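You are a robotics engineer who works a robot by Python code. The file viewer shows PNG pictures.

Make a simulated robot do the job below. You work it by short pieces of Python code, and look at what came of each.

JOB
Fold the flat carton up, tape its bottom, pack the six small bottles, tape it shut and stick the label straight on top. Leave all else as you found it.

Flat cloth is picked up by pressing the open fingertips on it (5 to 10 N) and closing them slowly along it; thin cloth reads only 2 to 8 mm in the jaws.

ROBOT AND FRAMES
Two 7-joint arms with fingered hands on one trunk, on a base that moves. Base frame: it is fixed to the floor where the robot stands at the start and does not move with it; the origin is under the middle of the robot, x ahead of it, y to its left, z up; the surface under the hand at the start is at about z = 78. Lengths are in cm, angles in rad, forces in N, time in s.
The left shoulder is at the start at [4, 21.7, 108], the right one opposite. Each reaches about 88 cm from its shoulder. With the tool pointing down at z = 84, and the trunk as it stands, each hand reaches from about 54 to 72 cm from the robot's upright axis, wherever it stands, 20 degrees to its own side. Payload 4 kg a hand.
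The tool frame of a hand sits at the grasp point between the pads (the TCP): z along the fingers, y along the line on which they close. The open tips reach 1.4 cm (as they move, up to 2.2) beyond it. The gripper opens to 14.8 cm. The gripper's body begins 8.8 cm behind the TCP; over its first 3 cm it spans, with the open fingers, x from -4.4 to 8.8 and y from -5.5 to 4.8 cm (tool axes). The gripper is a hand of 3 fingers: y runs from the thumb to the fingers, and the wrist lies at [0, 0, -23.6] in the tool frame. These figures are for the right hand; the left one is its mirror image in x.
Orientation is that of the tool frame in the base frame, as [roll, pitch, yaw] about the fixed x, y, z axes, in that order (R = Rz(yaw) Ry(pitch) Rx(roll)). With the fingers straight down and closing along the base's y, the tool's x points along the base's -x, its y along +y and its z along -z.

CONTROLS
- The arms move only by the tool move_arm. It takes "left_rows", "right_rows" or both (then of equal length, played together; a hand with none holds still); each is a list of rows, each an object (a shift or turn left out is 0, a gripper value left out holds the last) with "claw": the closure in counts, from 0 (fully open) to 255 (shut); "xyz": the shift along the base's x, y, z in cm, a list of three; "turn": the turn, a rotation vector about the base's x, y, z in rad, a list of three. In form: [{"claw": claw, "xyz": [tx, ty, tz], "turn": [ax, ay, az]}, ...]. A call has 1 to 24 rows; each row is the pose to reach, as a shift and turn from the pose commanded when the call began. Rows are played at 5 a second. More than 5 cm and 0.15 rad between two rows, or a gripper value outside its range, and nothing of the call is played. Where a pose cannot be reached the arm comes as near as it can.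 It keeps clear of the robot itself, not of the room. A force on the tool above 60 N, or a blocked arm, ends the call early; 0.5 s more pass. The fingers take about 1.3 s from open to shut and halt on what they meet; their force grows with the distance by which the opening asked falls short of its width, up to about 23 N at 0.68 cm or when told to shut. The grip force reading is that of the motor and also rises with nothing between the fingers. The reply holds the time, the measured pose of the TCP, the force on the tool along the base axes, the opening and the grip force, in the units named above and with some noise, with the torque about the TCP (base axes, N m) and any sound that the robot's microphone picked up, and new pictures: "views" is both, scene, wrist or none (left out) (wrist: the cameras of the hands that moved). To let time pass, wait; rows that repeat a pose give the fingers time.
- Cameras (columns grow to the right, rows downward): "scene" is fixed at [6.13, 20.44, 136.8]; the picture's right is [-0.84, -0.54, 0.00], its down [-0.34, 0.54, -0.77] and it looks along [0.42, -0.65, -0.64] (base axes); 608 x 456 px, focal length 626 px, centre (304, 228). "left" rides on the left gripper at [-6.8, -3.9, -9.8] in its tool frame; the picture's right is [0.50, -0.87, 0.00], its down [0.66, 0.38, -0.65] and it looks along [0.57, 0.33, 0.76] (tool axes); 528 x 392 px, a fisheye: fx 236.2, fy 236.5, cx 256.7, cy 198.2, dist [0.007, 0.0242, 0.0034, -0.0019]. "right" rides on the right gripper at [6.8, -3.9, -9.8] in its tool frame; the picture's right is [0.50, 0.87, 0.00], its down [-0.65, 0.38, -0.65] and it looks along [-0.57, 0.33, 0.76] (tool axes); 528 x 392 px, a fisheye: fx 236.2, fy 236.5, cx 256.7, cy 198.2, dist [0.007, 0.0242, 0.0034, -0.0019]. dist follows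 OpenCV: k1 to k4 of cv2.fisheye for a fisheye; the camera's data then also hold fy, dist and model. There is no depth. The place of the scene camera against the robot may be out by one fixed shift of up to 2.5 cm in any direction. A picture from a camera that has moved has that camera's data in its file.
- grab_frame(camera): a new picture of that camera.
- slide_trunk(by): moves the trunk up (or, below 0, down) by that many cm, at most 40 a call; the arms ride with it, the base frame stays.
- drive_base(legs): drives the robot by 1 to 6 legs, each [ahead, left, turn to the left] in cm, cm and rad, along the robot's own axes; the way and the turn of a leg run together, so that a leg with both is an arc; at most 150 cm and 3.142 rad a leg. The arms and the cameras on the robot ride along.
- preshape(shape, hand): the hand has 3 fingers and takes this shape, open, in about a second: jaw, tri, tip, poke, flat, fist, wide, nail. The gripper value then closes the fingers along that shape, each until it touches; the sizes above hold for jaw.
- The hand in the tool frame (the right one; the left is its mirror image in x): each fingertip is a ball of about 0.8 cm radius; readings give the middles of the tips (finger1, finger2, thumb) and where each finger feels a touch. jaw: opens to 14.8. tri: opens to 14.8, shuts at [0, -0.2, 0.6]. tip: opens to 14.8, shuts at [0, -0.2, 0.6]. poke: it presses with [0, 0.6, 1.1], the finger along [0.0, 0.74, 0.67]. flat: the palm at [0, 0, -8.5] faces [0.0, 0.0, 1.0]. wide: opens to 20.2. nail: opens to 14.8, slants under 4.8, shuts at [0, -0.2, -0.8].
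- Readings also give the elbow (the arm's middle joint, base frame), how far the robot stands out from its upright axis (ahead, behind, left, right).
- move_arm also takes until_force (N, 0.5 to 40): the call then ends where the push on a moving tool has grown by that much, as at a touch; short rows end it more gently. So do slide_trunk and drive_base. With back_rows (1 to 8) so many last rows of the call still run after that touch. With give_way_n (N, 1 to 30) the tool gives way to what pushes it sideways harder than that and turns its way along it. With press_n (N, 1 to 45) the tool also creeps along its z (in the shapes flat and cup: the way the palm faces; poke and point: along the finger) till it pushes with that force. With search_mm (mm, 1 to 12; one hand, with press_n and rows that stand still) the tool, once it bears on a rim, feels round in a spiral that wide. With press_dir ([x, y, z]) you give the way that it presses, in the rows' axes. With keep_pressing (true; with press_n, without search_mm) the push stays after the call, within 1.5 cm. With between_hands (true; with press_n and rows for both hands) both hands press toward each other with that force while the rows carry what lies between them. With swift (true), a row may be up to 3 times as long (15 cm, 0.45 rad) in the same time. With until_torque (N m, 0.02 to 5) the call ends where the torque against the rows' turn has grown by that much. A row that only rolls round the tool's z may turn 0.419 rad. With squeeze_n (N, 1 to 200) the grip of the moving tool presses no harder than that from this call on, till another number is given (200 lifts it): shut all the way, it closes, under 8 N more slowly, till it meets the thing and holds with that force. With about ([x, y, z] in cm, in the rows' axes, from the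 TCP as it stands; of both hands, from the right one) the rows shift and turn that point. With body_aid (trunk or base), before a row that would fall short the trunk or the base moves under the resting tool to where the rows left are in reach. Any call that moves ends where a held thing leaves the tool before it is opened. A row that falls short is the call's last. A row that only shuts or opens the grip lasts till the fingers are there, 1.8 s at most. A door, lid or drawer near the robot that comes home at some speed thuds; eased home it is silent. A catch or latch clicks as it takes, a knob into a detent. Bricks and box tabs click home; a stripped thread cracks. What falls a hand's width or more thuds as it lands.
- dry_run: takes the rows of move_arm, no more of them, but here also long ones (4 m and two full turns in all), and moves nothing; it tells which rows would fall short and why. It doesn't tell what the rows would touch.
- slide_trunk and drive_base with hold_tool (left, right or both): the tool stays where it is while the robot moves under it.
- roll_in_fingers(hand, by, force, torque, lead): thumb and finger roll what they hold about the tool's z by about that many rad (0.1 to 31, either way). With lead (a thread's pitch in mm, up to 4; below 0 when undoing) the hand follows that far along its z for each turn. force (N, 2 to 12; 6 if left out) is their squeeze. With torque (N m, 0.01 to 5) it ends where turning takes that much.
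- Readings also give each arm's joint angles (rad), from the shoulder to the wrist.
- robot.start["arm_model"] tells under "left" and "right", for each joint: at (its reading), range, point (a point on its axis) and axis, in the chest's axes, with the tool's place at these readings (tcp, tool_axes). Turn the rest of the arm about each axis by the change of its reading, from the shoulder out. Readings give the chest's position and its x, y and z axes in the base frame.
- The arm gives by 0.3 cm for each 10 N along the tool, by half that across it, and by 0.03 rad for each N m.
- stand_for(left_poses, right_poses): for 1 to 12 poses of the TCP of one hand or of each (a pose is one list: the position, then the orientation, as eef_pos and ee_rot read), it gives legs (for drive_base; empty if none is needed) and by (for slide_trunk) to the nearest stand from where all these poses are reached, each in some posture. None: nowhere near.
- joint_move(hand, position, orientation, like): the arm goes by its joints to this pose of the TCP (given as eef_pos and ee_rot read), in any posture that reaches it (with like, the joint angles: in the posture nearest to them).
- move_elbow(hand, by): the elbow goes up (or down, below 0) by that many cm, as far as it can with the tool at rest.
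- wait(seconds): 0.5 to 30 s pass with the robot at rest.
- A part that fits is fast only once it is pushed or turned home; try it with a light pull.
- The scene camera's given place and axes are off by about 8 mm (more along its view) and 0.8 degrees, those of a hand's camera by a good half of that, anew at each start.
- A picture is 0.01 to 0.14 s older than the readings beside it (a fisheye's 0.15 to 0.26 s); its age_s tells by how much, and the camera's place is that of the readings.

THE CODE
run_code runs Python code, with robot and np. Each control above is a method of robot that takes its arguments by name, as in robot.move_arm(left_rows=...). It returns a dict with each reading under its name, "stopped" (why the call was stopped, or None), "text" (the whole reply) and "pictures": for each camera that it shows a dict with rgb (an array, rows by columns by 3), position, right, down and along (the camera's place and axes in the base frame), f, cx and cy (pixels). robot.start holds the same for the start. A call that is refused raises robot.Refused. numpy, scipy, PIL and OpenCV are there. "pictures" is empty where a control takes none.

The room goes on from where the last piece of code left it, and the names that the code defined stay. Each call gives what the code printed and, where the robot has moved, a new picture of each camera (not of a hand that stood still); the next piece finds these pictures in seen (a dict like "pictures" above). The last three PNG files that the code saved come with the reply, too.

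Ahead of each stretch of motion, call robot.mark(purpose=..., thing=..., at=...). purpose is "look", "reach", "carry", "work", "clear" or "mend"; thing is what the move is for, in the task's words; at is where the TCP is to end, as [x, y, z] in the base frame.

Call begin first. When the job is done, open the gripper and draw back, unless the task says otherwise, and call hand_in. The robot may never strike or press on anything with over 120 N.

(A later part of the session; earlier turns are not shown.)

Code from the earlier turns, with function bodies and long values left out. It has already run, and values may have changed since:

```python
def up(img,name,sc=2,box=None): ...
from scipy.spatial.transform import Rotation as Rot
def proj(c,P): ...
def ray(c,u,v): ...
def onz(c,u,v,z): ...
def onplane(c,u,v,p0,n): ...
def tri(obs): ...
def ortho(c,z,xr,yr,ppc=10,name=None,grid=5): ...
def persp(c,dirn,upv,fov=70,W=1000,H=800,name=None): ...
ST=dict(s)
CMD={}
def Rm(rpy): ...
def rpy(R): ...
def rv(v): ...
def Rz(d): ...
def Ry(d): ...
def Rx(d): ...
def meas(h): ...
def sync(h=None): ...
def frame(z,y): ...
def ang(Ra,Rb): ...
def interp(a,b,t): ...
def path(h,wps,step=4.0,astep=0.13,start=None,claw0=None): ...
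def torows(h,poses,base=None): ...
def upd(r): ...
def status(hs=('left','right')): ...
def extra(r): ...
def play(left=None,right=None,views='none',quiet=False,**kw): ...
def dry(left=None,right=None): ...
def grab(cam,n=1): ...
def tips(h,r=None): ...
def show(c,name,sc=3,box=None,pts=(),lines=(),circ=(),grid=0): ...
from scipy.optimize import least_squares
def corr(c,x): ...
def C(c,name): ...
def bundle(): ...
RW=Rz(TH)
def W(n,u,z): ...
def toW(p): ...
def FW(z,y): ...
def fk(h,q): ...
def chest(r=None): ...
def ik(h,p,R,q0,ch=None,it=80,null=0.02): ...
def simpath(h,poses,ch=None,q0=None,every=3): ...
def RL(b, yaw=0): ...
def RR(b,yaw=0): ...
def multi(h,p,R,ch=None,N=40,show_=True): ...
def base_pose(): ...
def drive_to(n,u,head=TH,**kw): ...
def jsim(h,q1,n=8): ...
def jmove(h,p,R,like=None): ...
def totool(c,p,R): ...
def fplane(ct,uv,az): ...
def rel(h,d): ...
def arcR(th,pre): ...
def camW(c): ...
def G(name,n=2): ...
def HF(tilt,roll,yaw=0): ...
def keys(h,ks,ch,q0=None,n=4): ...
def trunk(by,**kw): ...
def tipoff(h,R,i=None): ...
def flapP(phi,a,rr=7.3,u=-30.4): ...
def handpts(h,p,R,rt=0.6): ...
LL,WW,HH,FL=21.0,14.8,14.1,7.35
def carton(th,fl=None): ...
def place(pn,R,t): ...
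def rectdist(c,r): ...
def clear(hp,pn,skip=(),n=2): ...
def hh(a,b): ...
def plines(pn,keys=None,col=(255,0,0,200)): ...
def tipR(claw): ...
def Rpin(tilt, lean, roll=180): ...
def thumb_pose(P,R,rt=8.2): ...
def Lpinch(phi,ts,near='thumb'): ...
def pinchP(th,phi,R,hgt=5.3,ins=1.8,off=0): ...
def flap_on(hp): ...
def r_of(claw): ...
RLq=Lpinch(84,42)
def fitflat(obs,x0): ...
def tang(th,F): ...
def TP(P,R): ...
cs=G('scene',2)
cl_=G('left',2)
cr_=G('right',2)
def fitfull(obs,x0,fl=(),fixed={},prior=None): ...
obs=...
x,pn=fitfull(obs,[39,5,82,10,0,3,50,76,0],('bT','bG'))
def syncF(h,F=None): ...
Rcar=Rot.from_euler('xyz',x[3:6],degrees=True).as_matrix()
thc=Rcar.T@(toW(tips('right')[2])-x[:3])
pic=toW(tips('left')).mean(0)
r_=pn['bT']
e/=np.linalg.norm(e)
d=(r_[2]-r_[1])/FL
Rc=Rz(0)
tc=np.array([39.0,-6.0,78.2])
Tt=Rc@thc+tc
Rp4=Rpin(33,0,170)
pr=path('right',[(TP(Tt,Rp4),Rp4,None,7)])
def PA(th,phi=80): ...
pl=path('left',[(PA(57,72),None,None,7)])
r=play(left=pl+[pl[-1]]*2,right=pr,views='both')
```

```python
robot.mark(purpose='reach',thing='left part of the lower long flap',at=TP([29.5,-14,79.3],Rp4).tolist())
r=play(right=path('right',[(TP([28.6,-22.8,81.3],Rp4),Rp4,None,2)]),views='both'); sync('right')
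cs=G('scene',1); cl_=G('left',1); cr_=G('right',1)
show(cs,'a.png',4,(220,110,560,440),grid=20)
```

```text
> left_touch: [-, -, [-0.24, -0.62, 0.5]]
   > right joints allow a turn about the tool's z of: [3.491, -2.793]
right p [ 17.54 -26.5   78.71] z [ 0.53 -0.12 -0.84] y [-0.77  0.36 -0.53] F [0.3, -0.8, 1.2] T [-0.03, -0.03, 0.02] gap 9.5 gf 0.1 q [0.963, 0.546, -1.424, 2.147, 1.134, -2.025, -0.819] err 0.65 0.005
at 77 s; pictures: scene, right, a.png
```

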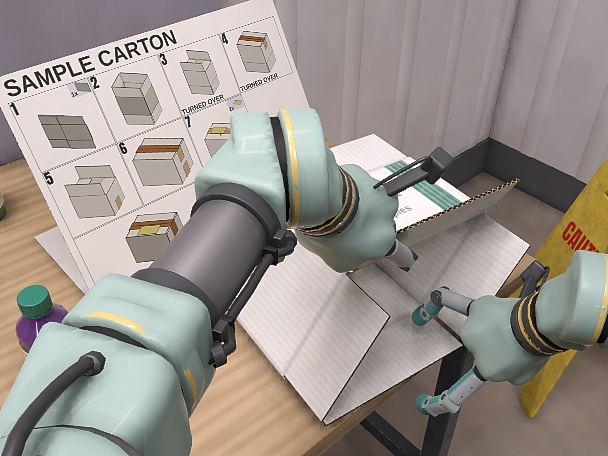

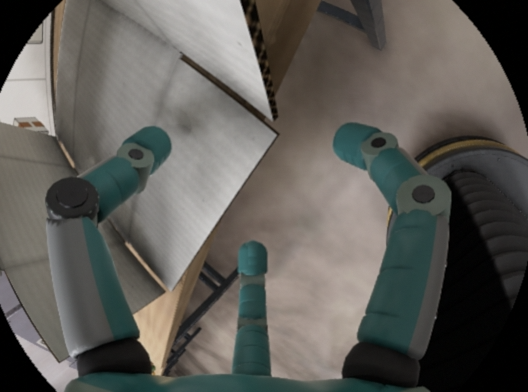

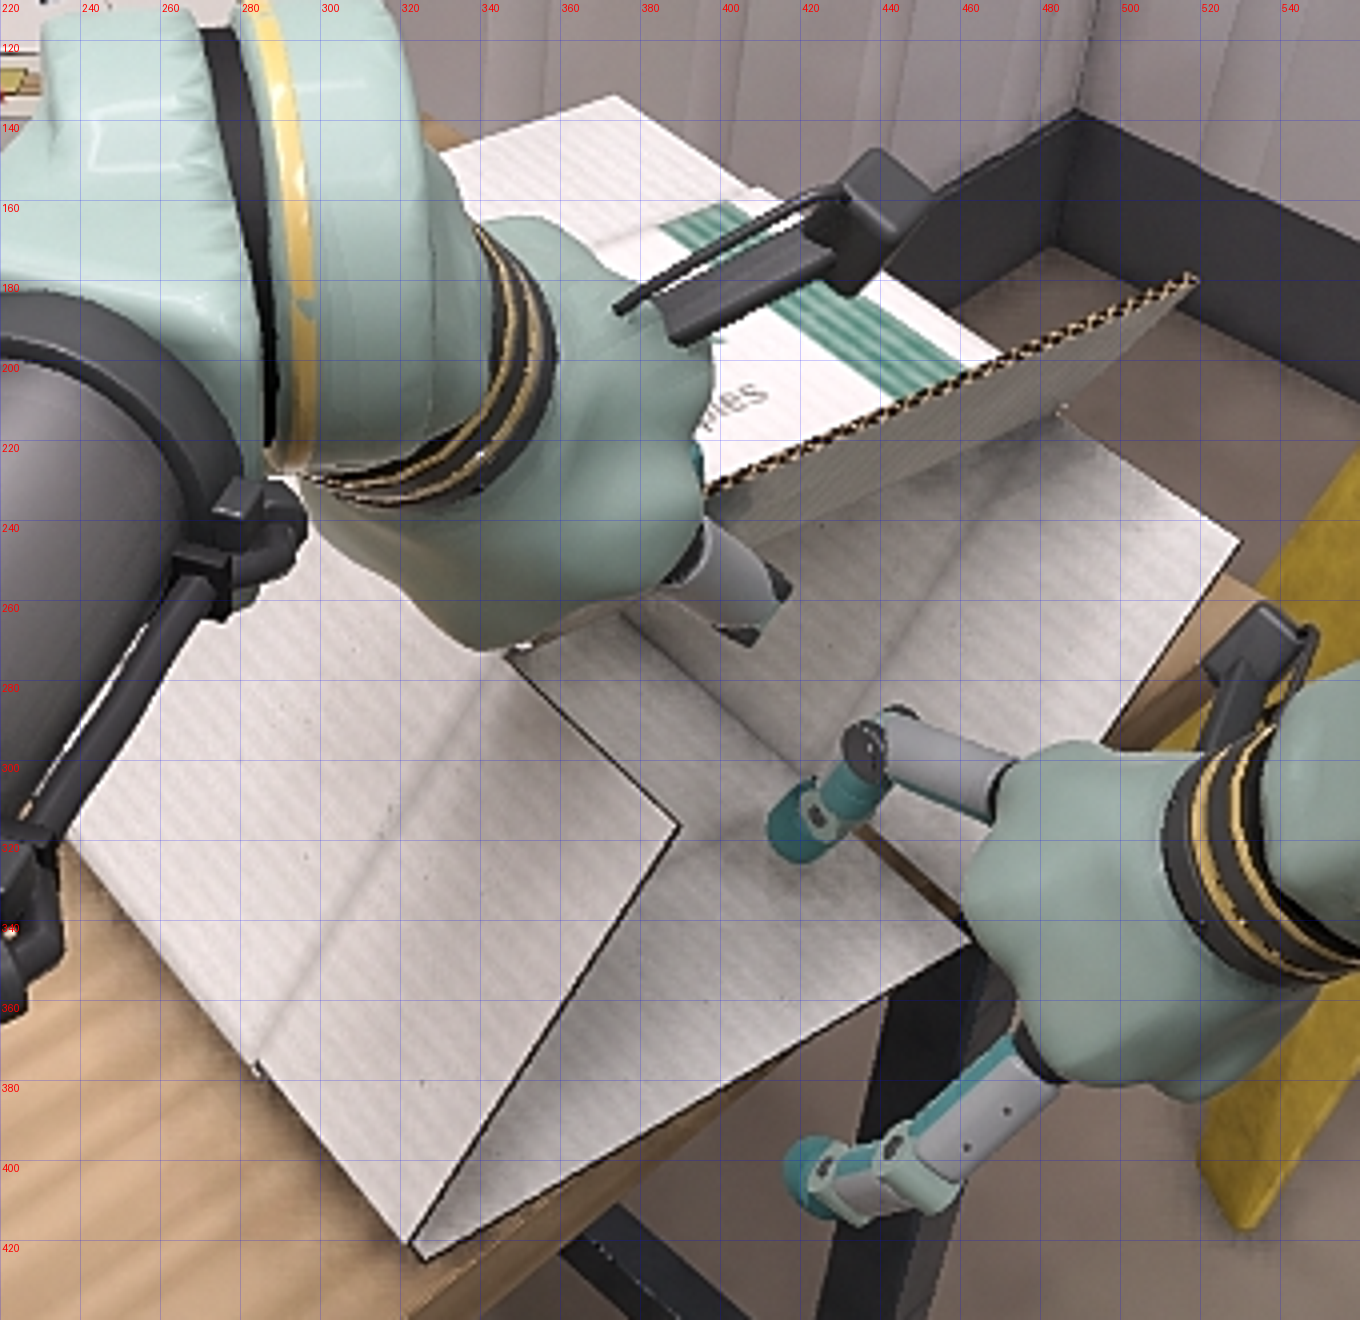

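```python
f4=lambda x,y:(220+x/4,110+y/4)
obs=[(cs,'bT',3,*f4(1195,277)),(cs,'bR',2,*f4(1241,541)),(cs,'bL',3,*f4(680,826)),(cs,'G',0,*f4(258,1075)),(cs,'tT',3,*f4(615,95)),(cs,'T',0,*f4(1062,410)),(cs,'bG',3,*f4(426,1262)),(cs,'bG',2,*f4(972,942)),(cs,'T',3,*f4(760,187)),(cs,'T',1,*f4(512,652)),
(cr_,'bG',2,278,133),(cr_,'bG',3,170,291),(cr_,'G',1,181,55)]
x,pn=fitfull(obs,[39,-5,78.2,0,0,-5,57,72],('bT',))
Rc=Rz(x[5]); tc=np.array([x[0],x[1],78.2])
for dy in (-8,-9,-10):
    P=Rc@[-10,dy,0.95]+tc; Rp5=Rpin(35,0,170+x[5]); hp=handpts('right',TP(P,Rp5),Rp5,5.5)
    print(dy,P,[(t,)+clear(hp,place(carton(t,{'bT':76}),Rc,tc),('bG','G'),1)[0] for t in (55,90,120,140,150,160)],[c_.round(1) for c_,rr,nm in hp if nm in('fb2',)][2::3])
print(place(carton(150),Rc,tc)['tT'].round(1))
```

```text
[41.22 -7.18 79.27  2.87 -0.51 -9.83 59.01 64.62] res [ 1.  -0.7  0.9 -0.1  0.7 -0.9 -1.   0.4 -1.3 -0.7  0.8 -1.5 -2.8  0.9 -1.1  1.7 -1.6 -0.1  0.4 -1.4 -0.1  0.6  1.3 -0.6  1.3 -0.9]
-8 [ 30.   -13.36  79.15] [(55, 2.1, 'th0', 'bL'), (90, 2.7, 'fb2', 'bL'), (120, 2.1, 'cam', 'bR'), (140, 1.7, 'th0', 'bR'), (150, -0.4, 'th0', 'bR'), (160, -1.1, 'th1', 'bR')] [array([24.9, -6.1, 75.6])]
-9 [ 29.83 -14.34  79.15] [(55, 2.8, 'th0', 'bL'), (90, 3.2, 'fb2', 'bL'), (120, 2.1, 'cam', 'bR'), (140, 1.2, 'th0', 'bR'), (150, -0.9, 'th0', 'bR'), (160, -0.8, 'th1', 'bR')] [array([24.8, -7. , 75.6])]
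-10 [ 29.66 -15.33  79.15] [(55, 3.5, 'palm', 'bL'), (90, 3.2, 'cam', 'bR'), (120, 2.2, 'cam', 'bR'), (140, 0.7, 'th0', 'bR'), (150, -1.1, 'th0', 'bR'), (160, -1.1, 'th1', 'bR')] [array([24.6, -8. , 75.6])]
[[ 46.8 -16.2  85.6]
 [ 50.3   4.   85.6]
 [ 57.6   2.7  85.6]
 [ 54.1 -17.4  85.6]]
at 77 s; pictures: none, as the robot has not moved
```

```python
tc=np.array([41.2,-7.0,78.2]); Rp5=Rpin(35,0,164); P=Rc@[-10.3,-7.6,0.95]+tc
robot.mark(purpose='reach',thing='left part of the lower long flap',at=TP(P,Rp5).tolist())
r=play(right=path('right',[(TP(P+[0,-1,2.4],Rp5),Rp5),(TP(P+[0,0,0.6],Rp5),Rp5),(TP(P+[0,0,-0.75],Rp5),Rp5,None,3)])); print(toW(tips('right')[2]))
RLq2=RW@Rz(-6)@RW.T@RLq
def PA(th,phi=80): return pinchP(th,phi,RLq2,off=0.0,hgt=4.8,ins=2.3)
print(toW(PA(59,66)),toW(CMD['left'][0]))
pl=path('left',[(PA(t,ph),RLq2) for t,ph in ((62,68),(72,70),(84,72),(96,74),(108,75),(120,76),(130,76),(140,76),(148,76),(148,76),(148,76))])
dry(left=pl);
```

```text
> left_touch: [-, -, [-0.23, -0.57, 0.49]]
   > right_touch: [-, -, [0.06, -5.71, 1.0]]
   > right joints allow a turn about the tool's z of: [2.094, -2.967]
right p [ 22.18 -16.65  76.19] z [ 0.57 -0.14 -0.81] y [-0.7   0.44 -0.57] F [-1.4, -0.8, 8.3] T [-0.19, -0.4, -0.15] gap 9.72 gf 0.0 q [0.935, 0.243, -1.468, 1.871, 1.016, -2.047, -0.677] err 0.48 0.018
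[ 30.46 -12.78  79.06]
[ 30.58 -15.1   95.71] [ 30.41 -16.23  95.62]
left hand would fall short: row 6, 7, 8, 9, 10, 11 (row 6: joint 7 at its end (1 is at the shoulder); short by 2.4 cm and 0.0 rad; another posture of the arm reaches the last pose; with body_aid the robot looks for a place from which the rows are in reach)
left fingertips at the last pose, as now bent (base frame): [[34.8, -4.5, 91.3], [35.5, -3.9, 90.8], [33.9, -3.6, 90.7]]
at 79 s; pictures: scene, right
```

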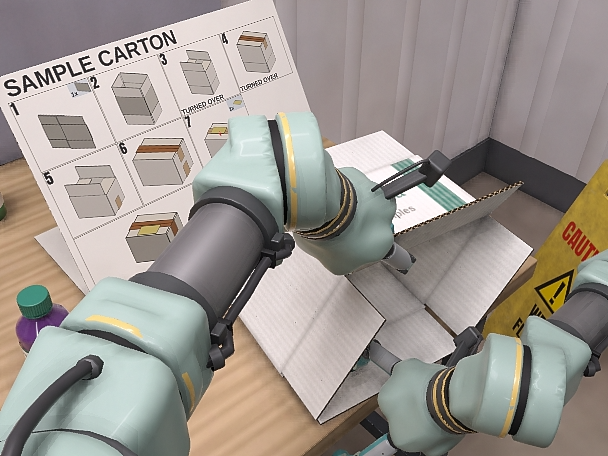

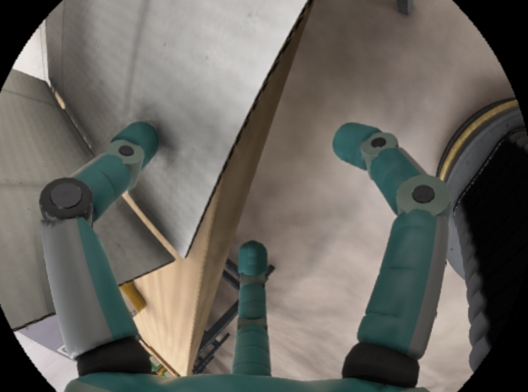

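```python
cs=G('scene',1); cr_=G('right',1)
obs=[(cs,'bT',3,521.5,182),(cs,'bR',2,532.5,249.5),(cs,'bL',3,384,321),(cs,'tT',3,383.5,130.5),(cs,'bG',3,321,423),(cr_,'bG',3,187,258)]
x,pn=fitfull(obs,x,('bT',))
Rc=Rz(x[5]); tc=np.array([x[0],x[1],78.2])
Rs=CMD['left'][1]
for dt,dyaw,dl in ((0,0,0),(15,0,0),(15,5,0),(10,0,10)):
    Re=RW@Rz(dyaw)@Rx(dt)@Ry(-dl)@RW.T@Rs
    q=keys('left',[('now',*CMD['left']),('148',pinchP(148,72,Re,hgt=4.8,ins=2.3),Re)],None); print(dt,dyaw,dl,toW(Re[:,2]))
```

```text
[ 41.66  -8.08  78.8    1.59  -1.24 -12.82  61.79  66.16] res [ 1.1 -0.7  1.6  1.  -0.4 -1.6 -2.4  0.1 -0.3  2.5 -0.3 -0.7]
now      [ 1.53  0.43 -1.57  1.55 -1.6   1.   -2.42] err 0.0 0.00 elbow [ 13.  23. 114.] wrist [ 28.  -1. 113.]
148      [ 1.31  0.69 -1.31  1.27 -1.57  1.36 -2.98] err 0.0 0.14 elbow [  8.  32. 108.] wrist [ 33.  20. 108.]
0 0 0 [ 0.09 -0.67 -0.74]
now      [ 1.53  0.43 -1.57  1.55 -1.6   1.   -2.42] err 0.0 0.00 elbow [ 13.  23. 114.] wrist [ 28.  -1. 113.]
148      [ 1.57  0.64 -1.68  1.33 -1.58  1.3  -2.94] err 0.0 0.00 elbow [ 10.  30. 115.] wrist [ 33.  14. 112.]
15 0 0 [ 0.09 -0.45 -0.89]
now      [ 1.53  0.43 -1.57  1.55 -1.6   1.   -2.42] err 0.0 0.00 elbow [ 13.  23. 114.] wrist [ 28.  -1. 113.]
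148      [ 1.58  0.65 -1.69  1.38 -1.61  1.25 -2.79] err 0.0 0.00 elbow [ 10.  30. 115.] wrist [ 32.  14. 112.]
15 5 0 [ 0.13 -0.44 -0.89]
now      [ 1.53  0.43 -1.57  1.55 -1.6   1.   -2.42] err 0.0 0.00 elbow [ 13.  23. 114.] wrist [ 28.  -1. 113.]
148      [ 1.51  0.74 -1.62  1.48 -1.59  1.09 -2.92] err 0.0 0.00 elbow [  8.  33. 113.] wrist [ 30.  16. 110.]
10 0 10 [ 0.22 -0.53 -0.82]
at 79 s; pictures: none, as the robot has not moved
```

```python
Re=RW@Rz(7)@Rx(12)@RW.T@Rs
def PK(th,phi,k):
    R=interp((np.zeros(3),Rs),(np.zeros(3),Re),k)[1]; return (pinchP(th,phi,R,hgt=4.8,ins=2.3)+W(0,0,-0.1),R,255)
print(toW(PK(62,66,0)[0]),toW(CMD['left'][0]))
pl=[PK(t,ph,k) for t,ph,k in ((68,66,0.1),(78,66,0.25),(89,66,0.4),(100,66,0.55),(111,66,0.7),(122,66,0.85),(132,66,1),(141,66,1),(148,66,1),(148,66,1),(148,66,1))]
rr_=dry(left=pl)
if 'every row' in rr_['text']:
    robot.mark(purpose='work',thing='overbend the carton so that it stays square',at=pl[-1][0].tolist())
    r=play(left=pl,right=path('right',[(rel('right',(0,0,-0.45)),None,None,2)]),views='both'); print(toW(r['left_mean force']),tang(148,r['left_mean force']),toW(r['right_mean force']))
```

```text
[ 30.72 -14.96  96.  ] [ 30.41 -16.23  95.62]
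every row is in reach
left fingertips at the last pose, as now bent (base frame): [[35.1, -5.2, 90.8], [35.6, -4.4, 90.5], [34.0, -4.5, 90.3]]
   > left_mean force: [-6.37, 2.62, 17.69]
   > left_touch: [-, -, [-0.15, -0.73, 0.57]]
   > right_mean force: [-1.53, 0.44, 21.54]
   > right_touch: [-, -, [0.01, -5.61, 0.96]]
   > left joints allow a turn about the tool's z of: [0.175, -5.76]
   > right joints allow a turn about the tool's z of: [2.094, -2.967]
left p [34.76 -4.12 92.16] z [ 0.04 -0.52 -0.85] y [ 0.99 -0.1   0.11] F [-7.1, 3.1, 19.6] T [-0.29, 0.07, 0.04] gap 0.37 gf 22.5 q [1.567, 0.703, -1.662, 1.44, -1.576, 1.196, -2.745] err 1.34 0.014
right p [ 22.2  -16.61  76.71] z [ 0.6  -0.14 -0.79] y [-0.68  0.43 -0.59] F [-2.5, 0.5, 22.4] T [-0.62, -0.96, -0.04] gap 9.6 gf 0.0 q [0.935, 0.236, -1.477, 1.862, 0.981, -2.042, -0.682] err 1.37 0.051
[-6.8   1.12 17.69] 14.408508220518595 [-1.59  0.08 21.54]
at 82 s; pictures: scene, right, left
```

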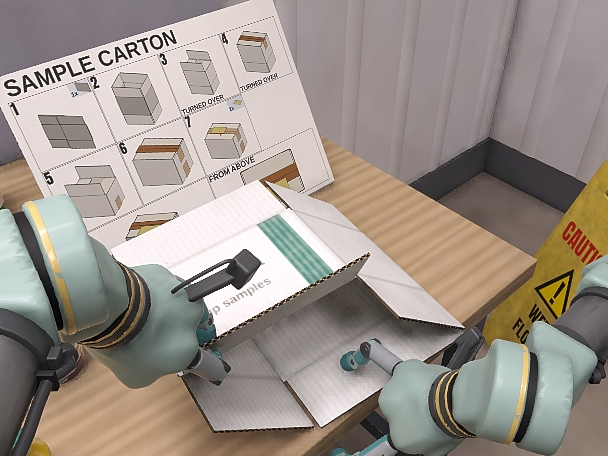

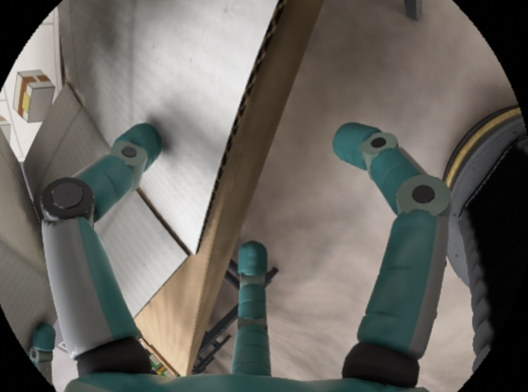

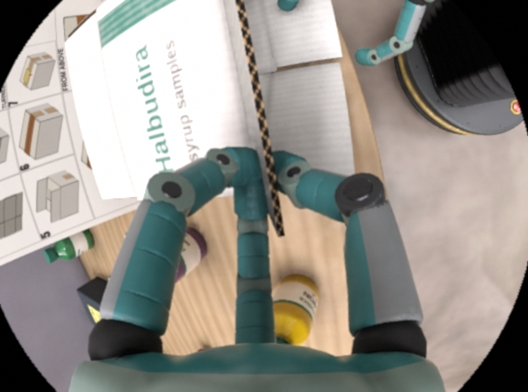

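```python
cs=G('scene',2); cl_=G('left',2); cr_=G('right',2)
show(cs,'a.png',3.6,(90,150,480,456),grid=20); show(cl_,'b.png',3,grid=20);
```

```text
at 82 s; pictures: a.png, b.png
```

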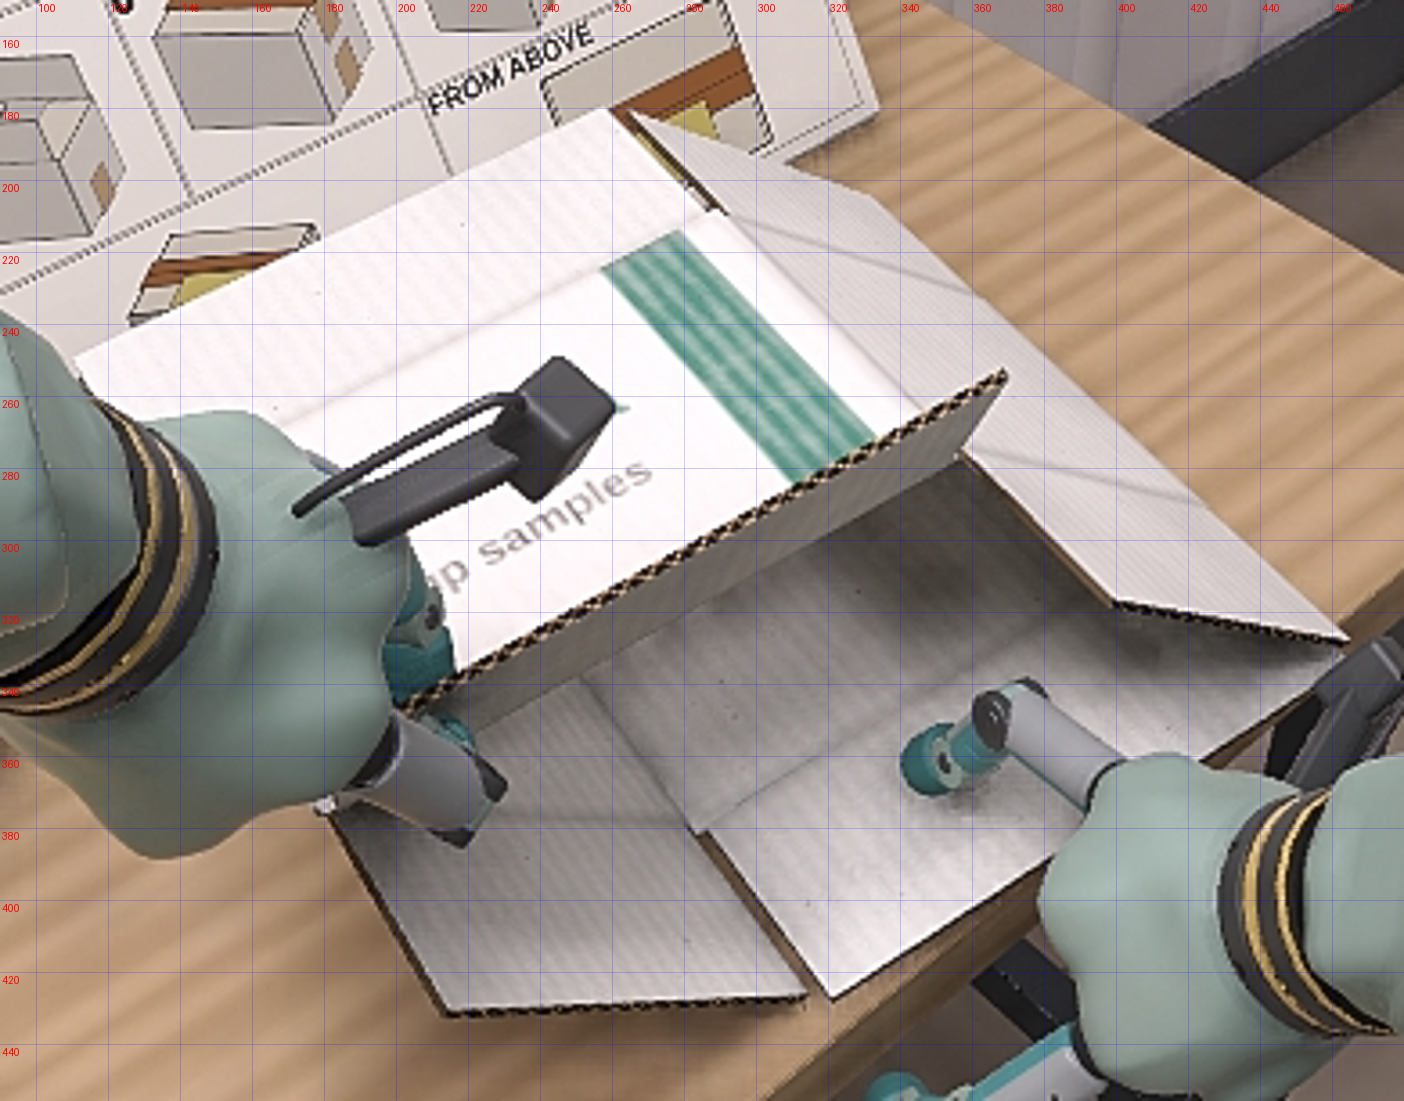

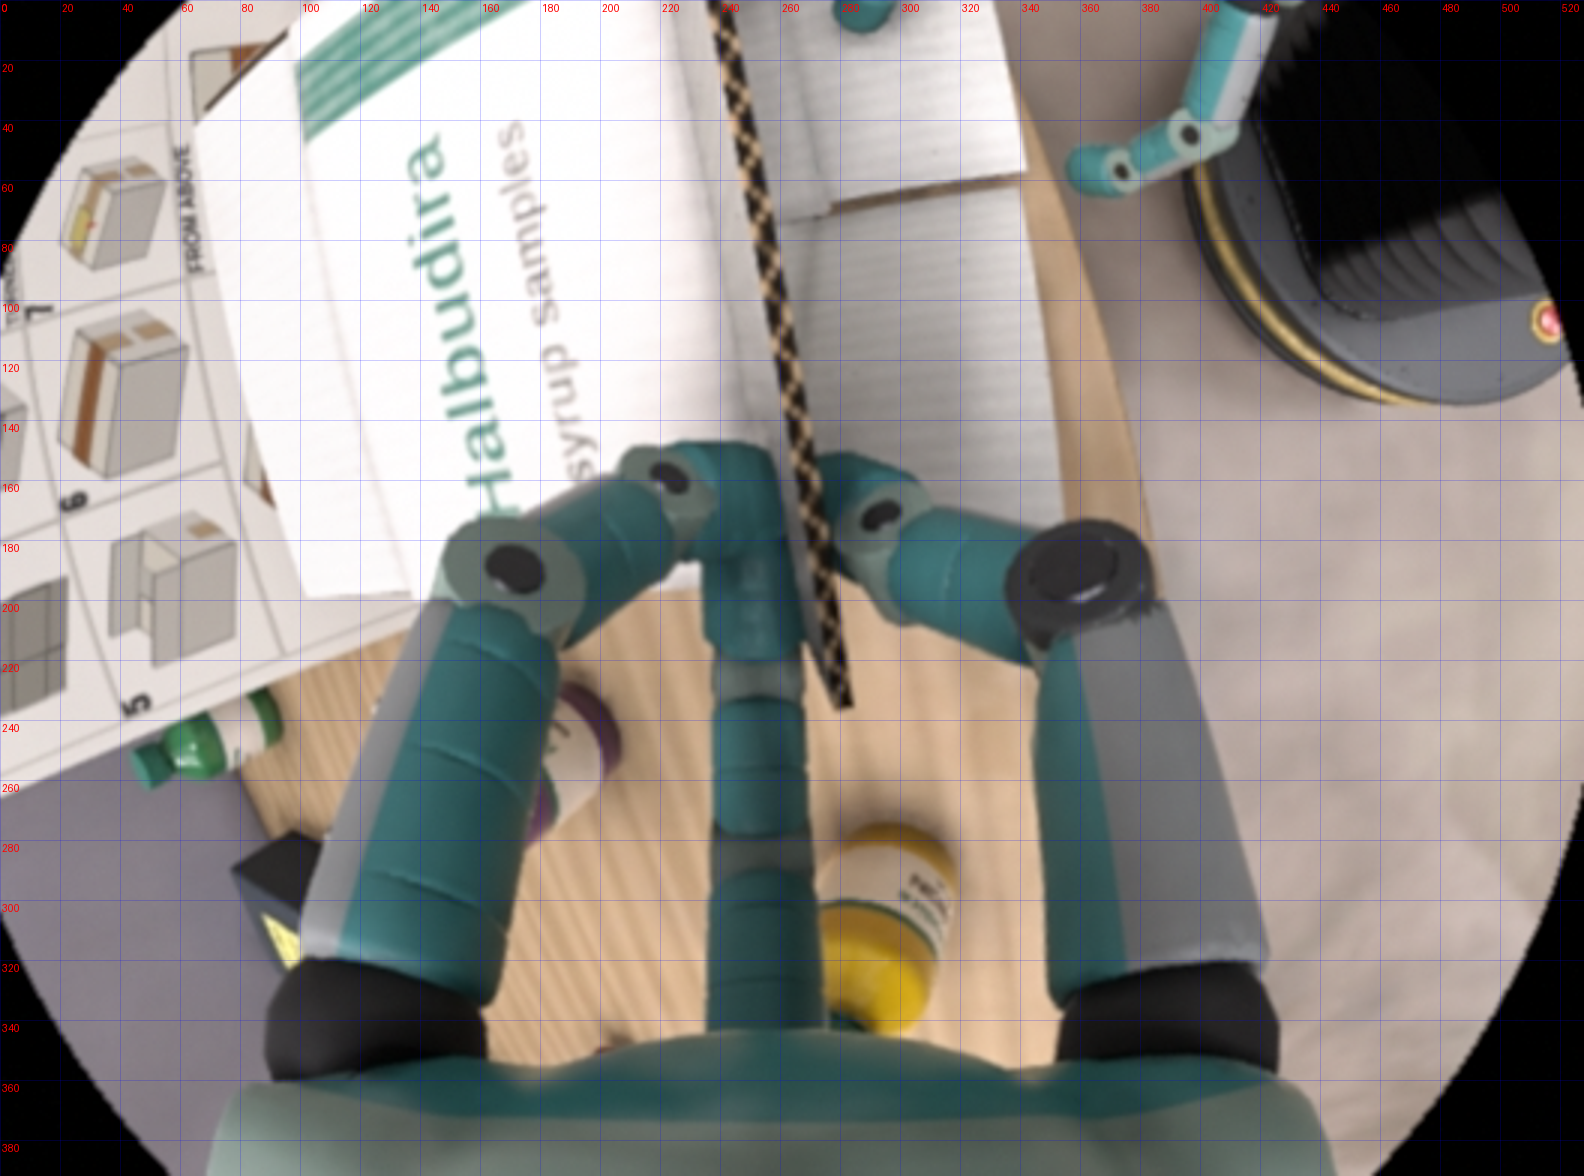

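```python
f=lambda x,y:(90+x/3.6,150+y/3.6)
obs=[(cs,'bT',3,*f(1005,373)),(cs,'bR',2,*f(1113,603)),(cs,'bR',3,*f(1348,640)),(cs,'bL',3,*f(447,1015)),(cs,'bL',2,*f(806,997)),(cs,'G',0,*f(700,832)),(cs,'tT',3,*f(610,108)),(cs,'tT',2,*f(72,358)),(cs,'bG',3,*f(832,1000)),(cs,'T',0,*f(962,455)),(cs,'T',1,*f(322,810)),(cl_,'tT',2,102,199),(cl_,'bT',2,282,236),(cl_,'bG',3,342,57)]
x,pn=fitfull(obs,[41,-7,78.2,0,0,-10,135,66,0],('bT','bG'))
r_=pn['bT']; e=(r_[0]-r_[1]); e/=np.linalg.norm(e); d=(r_[2]-r_[1])/FL; pic=toW(tips('left')).mean(0)
print('pinch ins,hgt',(pic-r_[1])@e,(pic-r_[1])@d, pn['tT'])
```

```text
[ 41.64  -7.96  77.96  -7.83  -0.26 -11.92 134.16  63.17  -1.05] res [ 1.1 -0.6 -0.8  0.6  1.3  3.2 -0.4 -1.3  2.5  0.5 -0.2 -0.2 -1.9 -1.3 -0.5 -0.3  0.4 -0.2 -1.3 -0.3  0.4  0.9  0.6 -0.6  0.   0.1 -0.8  0.5]
pinch ins,hgt 2.4588925075139105 4.93425202965679 [[ 46.66 -18.09  89.93]
 [ 50.86   1.74  87.14]
 [ 58.05   0.22  87.18]
 [ 53.85 -19.61  89.97]]
at 82 s; pictures: none, as the robot has not moved
```

```python
Rc=Rz(x[5]); tc=np.array([x[0],x[1]+0.1,78.2])
pl=[PK(t,ph,k) for t,ph,k in ((141,65,1),(132,65,1),(121,65,0.85),(110,65,0.7),(100,65,0.55),(90,65,0.4),(90,65,0.4),(90,65,0.4),(90,65,0.4))]
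robot.mark(purpose='work',thing='ease the carton back to square',at=pl[-1][0].tolist())
r=play(left=pl,right=path('right',[(rel('right',(0,0,0.35)),None,None,3)]),views='both'); print(toW(r['left_mean force']),tang(90,r['left_mean force']),toW(r['right_mean force']))
```

```text
> left_mean force: [-0.58, -0.11, -5.26]
   > left_touch: [-, -, [-0.15, -0.6, 0.51]]
   > right_mean force: [0.44, 0.05, 10.99]
   > right_touch: [-, -, [0.09, -5.13, 0.95]]
   > left joints allow a turn about the tool's z of: [0.349, -5.585]
   > right joints allow a turn about the tool's z of: [2.094, -2.967]
left p [ 29.52 -15.47  97.63] z [-0.02 -0.6  -0.8 ] y [ 0.98 -0.16  0.1 ] F [-0.5, 0.7, -5.3] T [0.08, -0.05, 0.04] gap 0.35 gf 23.6 q [1.609, 0.56, -1.583, 1.559, -1.585, 1.157, -2.512] err 0.32 0.011
right p [ 22.25 -16.62  76.18] z [ 0.58 -0.14 -0.81] y [-0.69  0.44 -0.57] F [0.8, 0.8, 10.1] T [-0.22, -0.41, -0.01] gap 9.35 gf 0.0 q [0.939, 0.239, -1.47, 1.868, 1.011, -2.044, -0.682] err 0.59 0.023
[-0.54 -0.24 -5.26] 0.2376523186458179 [ 0.42  0.15 10.99]
at 85 s; pictures: scene, right, left
```

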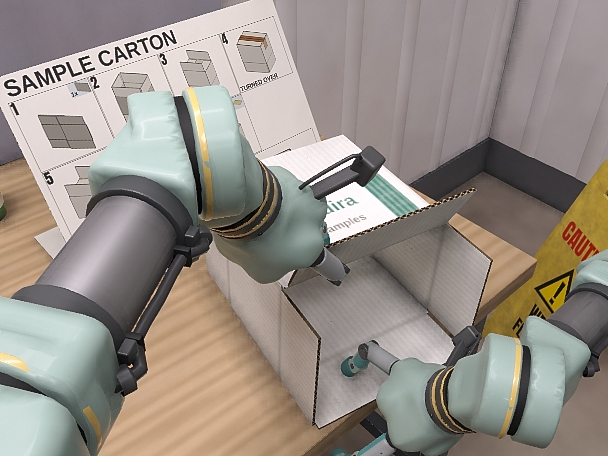

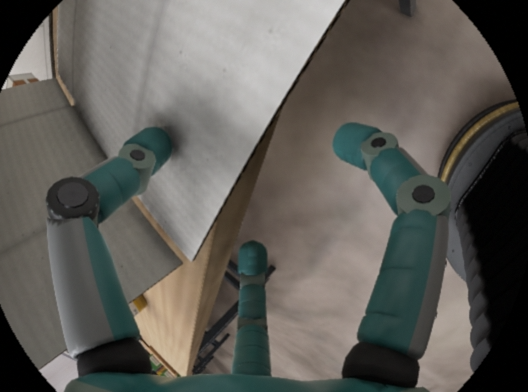

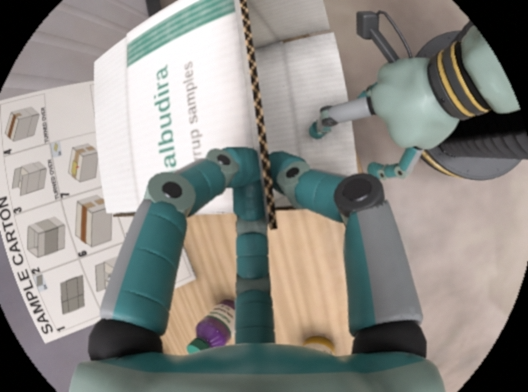

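```python
q=PK(83,60,0.4); p1=q[0]+W(0,0,-0.25); R1=q[1]
robot.mark(purpose='clear',thing='opened carton',at=(p1-R1[:,2]*9).tolist())
pl=path('left',[(p1,R1,255),(p1,R1,150,3),(p1-R1[:,2]*5,R1,140),(p1-R1[:,2]*8+W(-3,4,0),R1,130)])
pc=CMD['right'][0]; Rr=CMD['right'][1]
pr=path('right',[(pc,None,None,5),(pc+W(-0.5,0,2.8),None),(pc+W(-8,-2,4.5),None),(pc+W(-11,-8,6),None,120)])
r=play(left=pl,right=pr,views='scene'); sync()
cs=G('scene',2); show(cs,'a.png',3.6,(150,110,540,456),grid=20);
```

```text
> left joints allow a turn about the tool's z of: [0.349, -5.585]
   > right joints allow a turn about the tool's z of: [3.142, -3.316]
left p [ 26.47  -7.51 103.62] z [-0.02 -0.61 -0.79] y [ 0.98 -0.16  0.1 ] F [0.1, 0.0, -0.7] T [0.0, -0.03, -0.01] gap 7.3 gf 0.1 q [1.731, 0.787, -1.567, 1.766, -1.518, 1.25, -2.534] err 0.33 0.006
right p [  9.56 -22.12  81.84] z [ 0.56 -0.13 -0.82] y [-0.71  0.44 -0.55] F [0.0, -0.4, -0.1] T [0.01, -0.01, 0.02] gap 7.86 gf 0.0 q [1.04, 0.436, -1.625, 2.438, 1.456, -2.543, -0.049] err 0.34 0.004
at 89 s; pictures: scene, right, left, a.png
```

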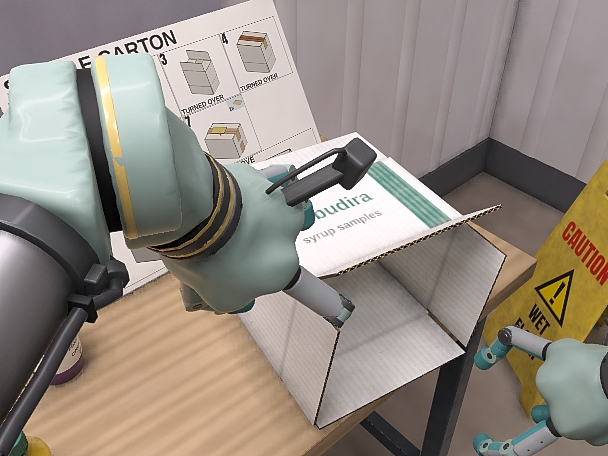

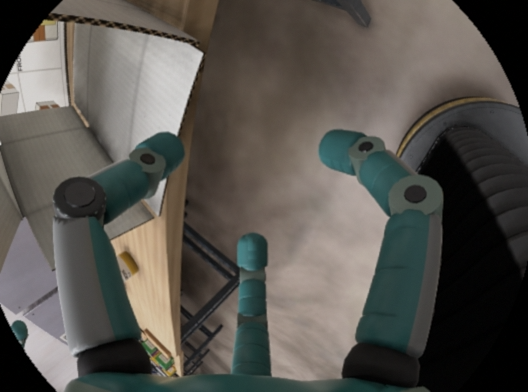

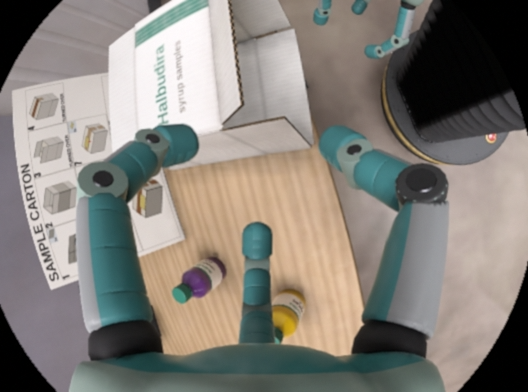

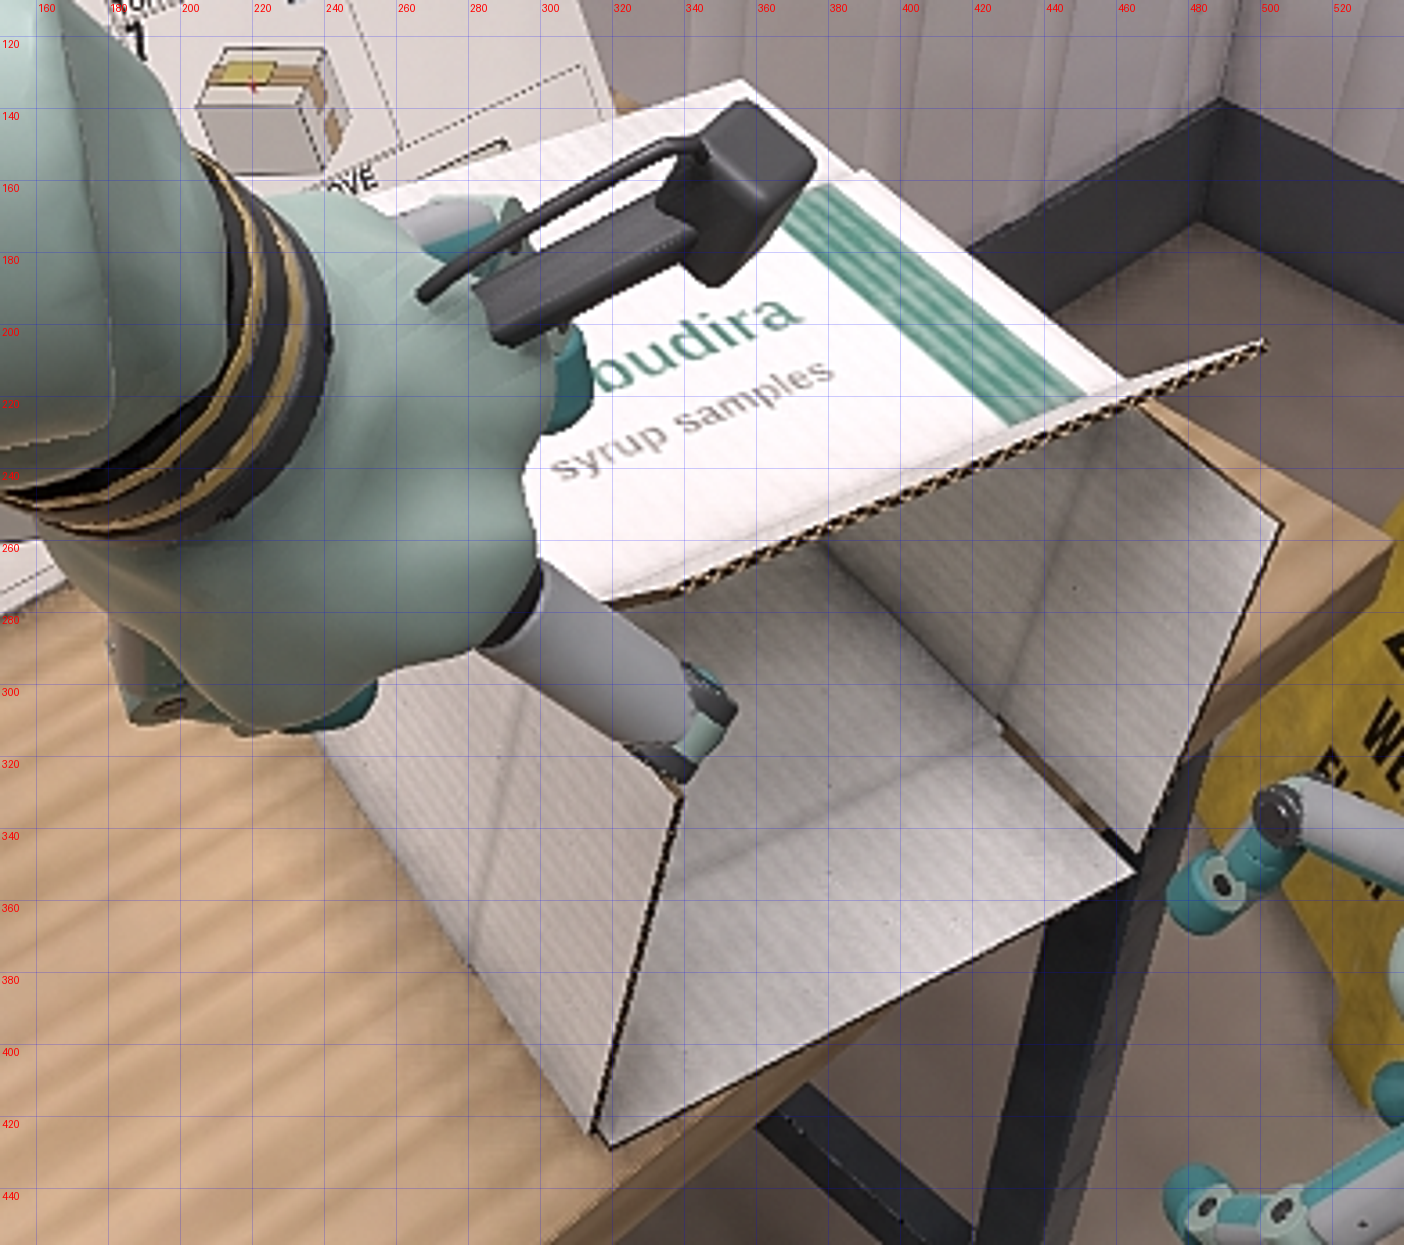

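```python
f=lambda x,y:(150+x/3.6,110+y/3.6)
obs=[(cs,'bT',3,*f(1265,345)),(cs,'bT',2,*f(678,592)),(cs,'bR',2,*f(1282,523)),(cs,'bL',3,*f(680,797)),(cs,'bL',2,*f(594,1133)),(cs,'G',0,*f(472,968)),(cs,'tT',3,*f(740,80)),(cs,'bG',3,*f(611,1148)),(cs,'bG',2,*f(1137,873)),(cs,'G',1,*f(1000,727)),(cs,'T',3,*f(863,168))]
x,pn=fitfull(obs,[41,-7,78.2,0,0,-10,78,45],('bT',))
XC=x.copy()
# tube-frame hand poses
def gripR(side,yawoff,camel):
    """hand pointing at the wall on that side of a frame (x far,y left,z up), body swung toward -x by yawoff; camera at elevation camel on the far side"""
    sg=1 if side=='left' else -1; a=np.radians(yawoff)
    z=np.array([np.sin(a),-sg*np.cos(a),0]); far=np.array([np.cos(a),sg*np.sin(a),0]); upv=np.array([0,0,1.])
    e=np.radians(camel+60); th=far*np.cos(e)+upv*np.sin(e)   # thumb direction
    return frame(z,-th)
for sd in ('left','right'):
    R=gripR(sd,30,60); print(sd,[ (R@np.array(t)).round(1) for t in ([4,2.3,.6],[-4,2.3,.6],[0,-4.6,.6],[(-7.2 if sd=='left' else 7.2),-4.15,-10.5])])
```

```text
[ 41.84  -8.27  77.94   0.08  -0.64 -13.79  80.53  45.6 ] res [ 1.4  0.2 -3.2  0.1 -0.3  0.3  1.7 -1.1  0.5  0.8  2.2  0.7  0.  -0.9 -1.  -0.8 -1.   0.2 -0.1  0.  -0.6  0.4]
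left [array([-1.7, -1.7, -4. ]), array([4.3, 1.8, 0. ]), array([-1.7, -1.7,  4. ]), array([-1.6, 11.2,  7.2])]
right [array([ 4.3, -1.8,  0. ]), array([-1.7,  1.7, -4. ]), array([-1.7,  1.7,  4. ]), array([ -1.6, -11.2,   7.2])]
at 89 s; pictures: none, as the robot has not moved
```

```python
RG=4.6; CLG=255*(1-(RG-0.8)/7.4)
# square-tube frame: origin at the tube's centre
def tube_from(x):
    R=Rz(x[5]); c=np.array([x[0],x[1],78.15])+R@np.array([0,-LL/2-WW*np.cos(np.radians(x[6]))/2,WW/2]); return c,R
c0,R0t=tube_from(XC); print(c0)
YO={'left':50,'right':25}
def grip_local(sd,gap,zc=0.0,xc=-0.5):
    sg=1 if sd=='left' else -1; R=gripR(sd,YO[sd],60)
    t=np.array([[RG*0.866,RG/2,.6],[-RG*0.866,RG/2,.6],[0,-RG,.6]])@R.T; pair=t[np.argsort(t[:,0])[:2]].mean(0)
    return np.array([xc,sg*(LL/2+0.15+0.9+gap),zc])-pair,R
def inW(c,Rt,loc): return (W(*(c+Rt@loc[0])),RW@Rt@loc[1])
cS=np.array([40.0,-22.0,92.45])
def carry(k):
    a=90*k; R=Rz(XC[5]*(1-k))@Ry(a); c=c0+(cS-c0)*k; c[2]=78+1.8*min(1,k*8)+14.45*np.sin(np.radians(a))+7.55*np.cos(np.radians(a)); return c,R
def foldpose(sd,cS,half,a,pre=0.5,rad=5.6,drop=3.0,zc=None,roll=0):
    """clamp with two lower fingers 'drop' under the crease, thumb on the flap folded inward by a; returns p,R,claw (W axes)"""
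    sg=1 if sd=='left' else -1; zc=zc; A=np.radians(a)
    F=np.array([half+0.15+0.9-pre,zc-drop]); T=np.array([half,zc])+rad*np.array([-np.sin(A),np.cos(A)])+1.05*np.array([np.cos(A),np.sin(A)])
    d=T-F; L_=np.linalg.norm(d); r=L_/1.5; d/=L_; zz=np.array([-d[1],d[0]])
    cen=F+d*r/2-zz*0.6
    R=frame([0,sg*zz[0],zz[1]],[0,-sg*d[0],-d[1]])
    return W(cS[0],cS[1]+sg*cen[0],cen[1]),RW@R,255*(1-(r-0.8)/7.4)
ZC=78+14.4+6.75
for bn,bu,bz in [(-14,-19,115)]:
  ch=(W(bn,bu,bz),RW)
  for sd in ('left','right'):
    ks=[('grip',*inW(c0,R0t,grip_local(sd,0)))]+[('k%.1f'%k,*inW(*carry(k),grip_local(sd,0))) for k in (0.33,0.66,1)]+[('f%d'%a,*foldpose(sd,cS,LL/2,a,zc=ZC)[:2]) for a in (0,45,90,135)]
    print(sd)
    for q0 in ([[1.2,0.7,-1.4,1.7,-1.6,1.0,-1.8]] if sd=='left' else [[1.1,1.1,-1.2,1.5,-1.3,1.3,-2.4],[0.9,1.0,-1.2,1.8,1.8,-1.0,-0.5]]): keys(sd,ks,ch,q0); print()
```

```text
[ 39.05 -19.65  85.55]
left
grip     [ 0.39  0.66 -0.63  1.57 -0.91  0.52 -2.27] err 0.0 0.00 elbow [ 3. 24. 88.] wrist [29. 13. 86.]
k0.3     [ 1.6   0.92 -2.07  1.93 -0.58 -0.13 -1.21] err 0.0 0.00 elbow [ 14.  30. 114.] wrist [ 29.  10. 102.]
k0.7     [ 2.07  0.67 -2.49  1.85 -0.28  0.21 -0.94] err 0.0 0.00 elbow [ 17.  24. 127.] wrist [ 33.   8. 111.]
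k1.0     [ 1.92  0.6  -2.3   1.54 -0.66  0.85 -0.51] err 0.0 0.00 elbow [ 20.  22. 124.] wrist [ 40.   7. 112.]
f0       [ 1.08  0.75 -1.29  1.34 -0.51  1.2  -2.09] err 0.0 0.00 elbow [ 15.  26. 102.] wrist [40. 13. 98.]
f45      [ 1.46  0.77 -1.58  1.52 -0.88  1.01 -1.54] err 0.0 0.00 elbow [ 18.  26. 112.] wrist [ 40.  10. 109.]
f90      [ 1.78  0.58 -1.84  1.55 -1.3   1.16 -1.11] err 0.0 0.00 elbow [ 21.  21. 121.] wrist [ 40.   0. 118.]
f135     [ 1.93  0.22 -2.02  1.4  -1.64  1.59 -1.  ] err 0.0 0.00 elbow [ 24.   8. 127.] wrist [ 40. -14. 120.]

right
grip     [ 0.25  0.79 -0.66  1.79 -0.64  0.34 -2.42] err 0.0 0.00 elbow [ -1. -65.  90.] wrist [ 22. -51.  86.]
k0.3     [ 0.94  1.08 -1.32  1.91 -0.53  0.22 -1.61] err 0.0 0.00 elbow [  6. -71. 104.] wrist [ 26. -53.  98.]
k0.7     [ 1.39  1.04 -1.71  1.73 -0.57  0.61 -1.15] err 0.0 0.00 elbow [ 10. -70. 111.] wrist [ 32. -55. 104.]
k1.0     [ 1.44  0.86 -1.78  1.35 -0.66  1.18 -0.95] err 0.0 0.00 elbow [ 15. -66. 111.] wrist [ 40. -56. 103.]
f0       [ 1.07  0.82 -1.25  1.25 -0.57  1.41 -2.17] err 0.0 0.00 elbow [ 14. -65. 103.] wrist [ 40. -57.  98.]
f45      [ 1.39  0.87 -1.47  1.45 -0.95  1.21 -1.67] err 0.0 0.00 elbow [ 15. -66. 111.] wrist [ 40. -54. 109.]
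f90      [ 1.7   0.72 -1.71  1.55 -1.4   1.31 -1.24] err 0.0 0.00 elbow [ 19. -62. 119.] wrist [ 40. -44. 118.]
f135     [ 1.89  0.39 -1.95  1.49 -1.77  1.67 -1.06] err 0.0 0.00 elbow [ 23. -52. 125.] wrist [ 40. -30. 120.]

grip     [ 0.27  0.81 -0.69  1.79  2.76 -0.32  0.8 ] err 0.0 0.00 elbow [ -1. -66.  90.] wrist [ 22. -51.  86.]
k0.3     [ 0.81  1.06 -1.14  1.91  2.38 -0.28  1.98] err 0.0 0.00 elbow [  5. -71. 102.] wrist [ 26. -53.  98.]
k0.7     [ 1.11  1.03 -1.29  1.73  2.56 -0.73  2.62] err 0.0 0.00 elbow [  9. -70. 107.] wrist [ 32. -55. 104.]
k1.0     [ 1.24  0.87 -1.42  1.34  2.84 -1.27  2.98] err 1.1 0.10 elbow [ 14. -66. 107.] wrist [ 40. -56. 103.]
f0       [ 0.72  0.57 -0.39  1.24  2.82 -1.71  2.32] err 0.0 0.00 elbow [ 12. -59.  93.] wrist [ 40. -57.  98.]
f45      [ 0.95  0.68 -0.64  1.45  2.49 -1.67  2.62] err 0.0 0.00 elbow [ 15. -62. 100.] wrist [ 40. -54. 109.]
f90      [ 1.44  0.71 -1.27  1.55  2.35 -1.62  2.86] err 0.0 0.00 elbow [ 19. -62. 112.] wrist [ 40. -44. 118.]
f135     [ 1.99  0.35 -2.12  1.49  2.44 -1.51  2.97] err 0.0 0.00 elbow [ 22. -50. 128.] wrist [ 40. -30. 120.]
at 89 s; pictures: none, as the robot has not moved
```

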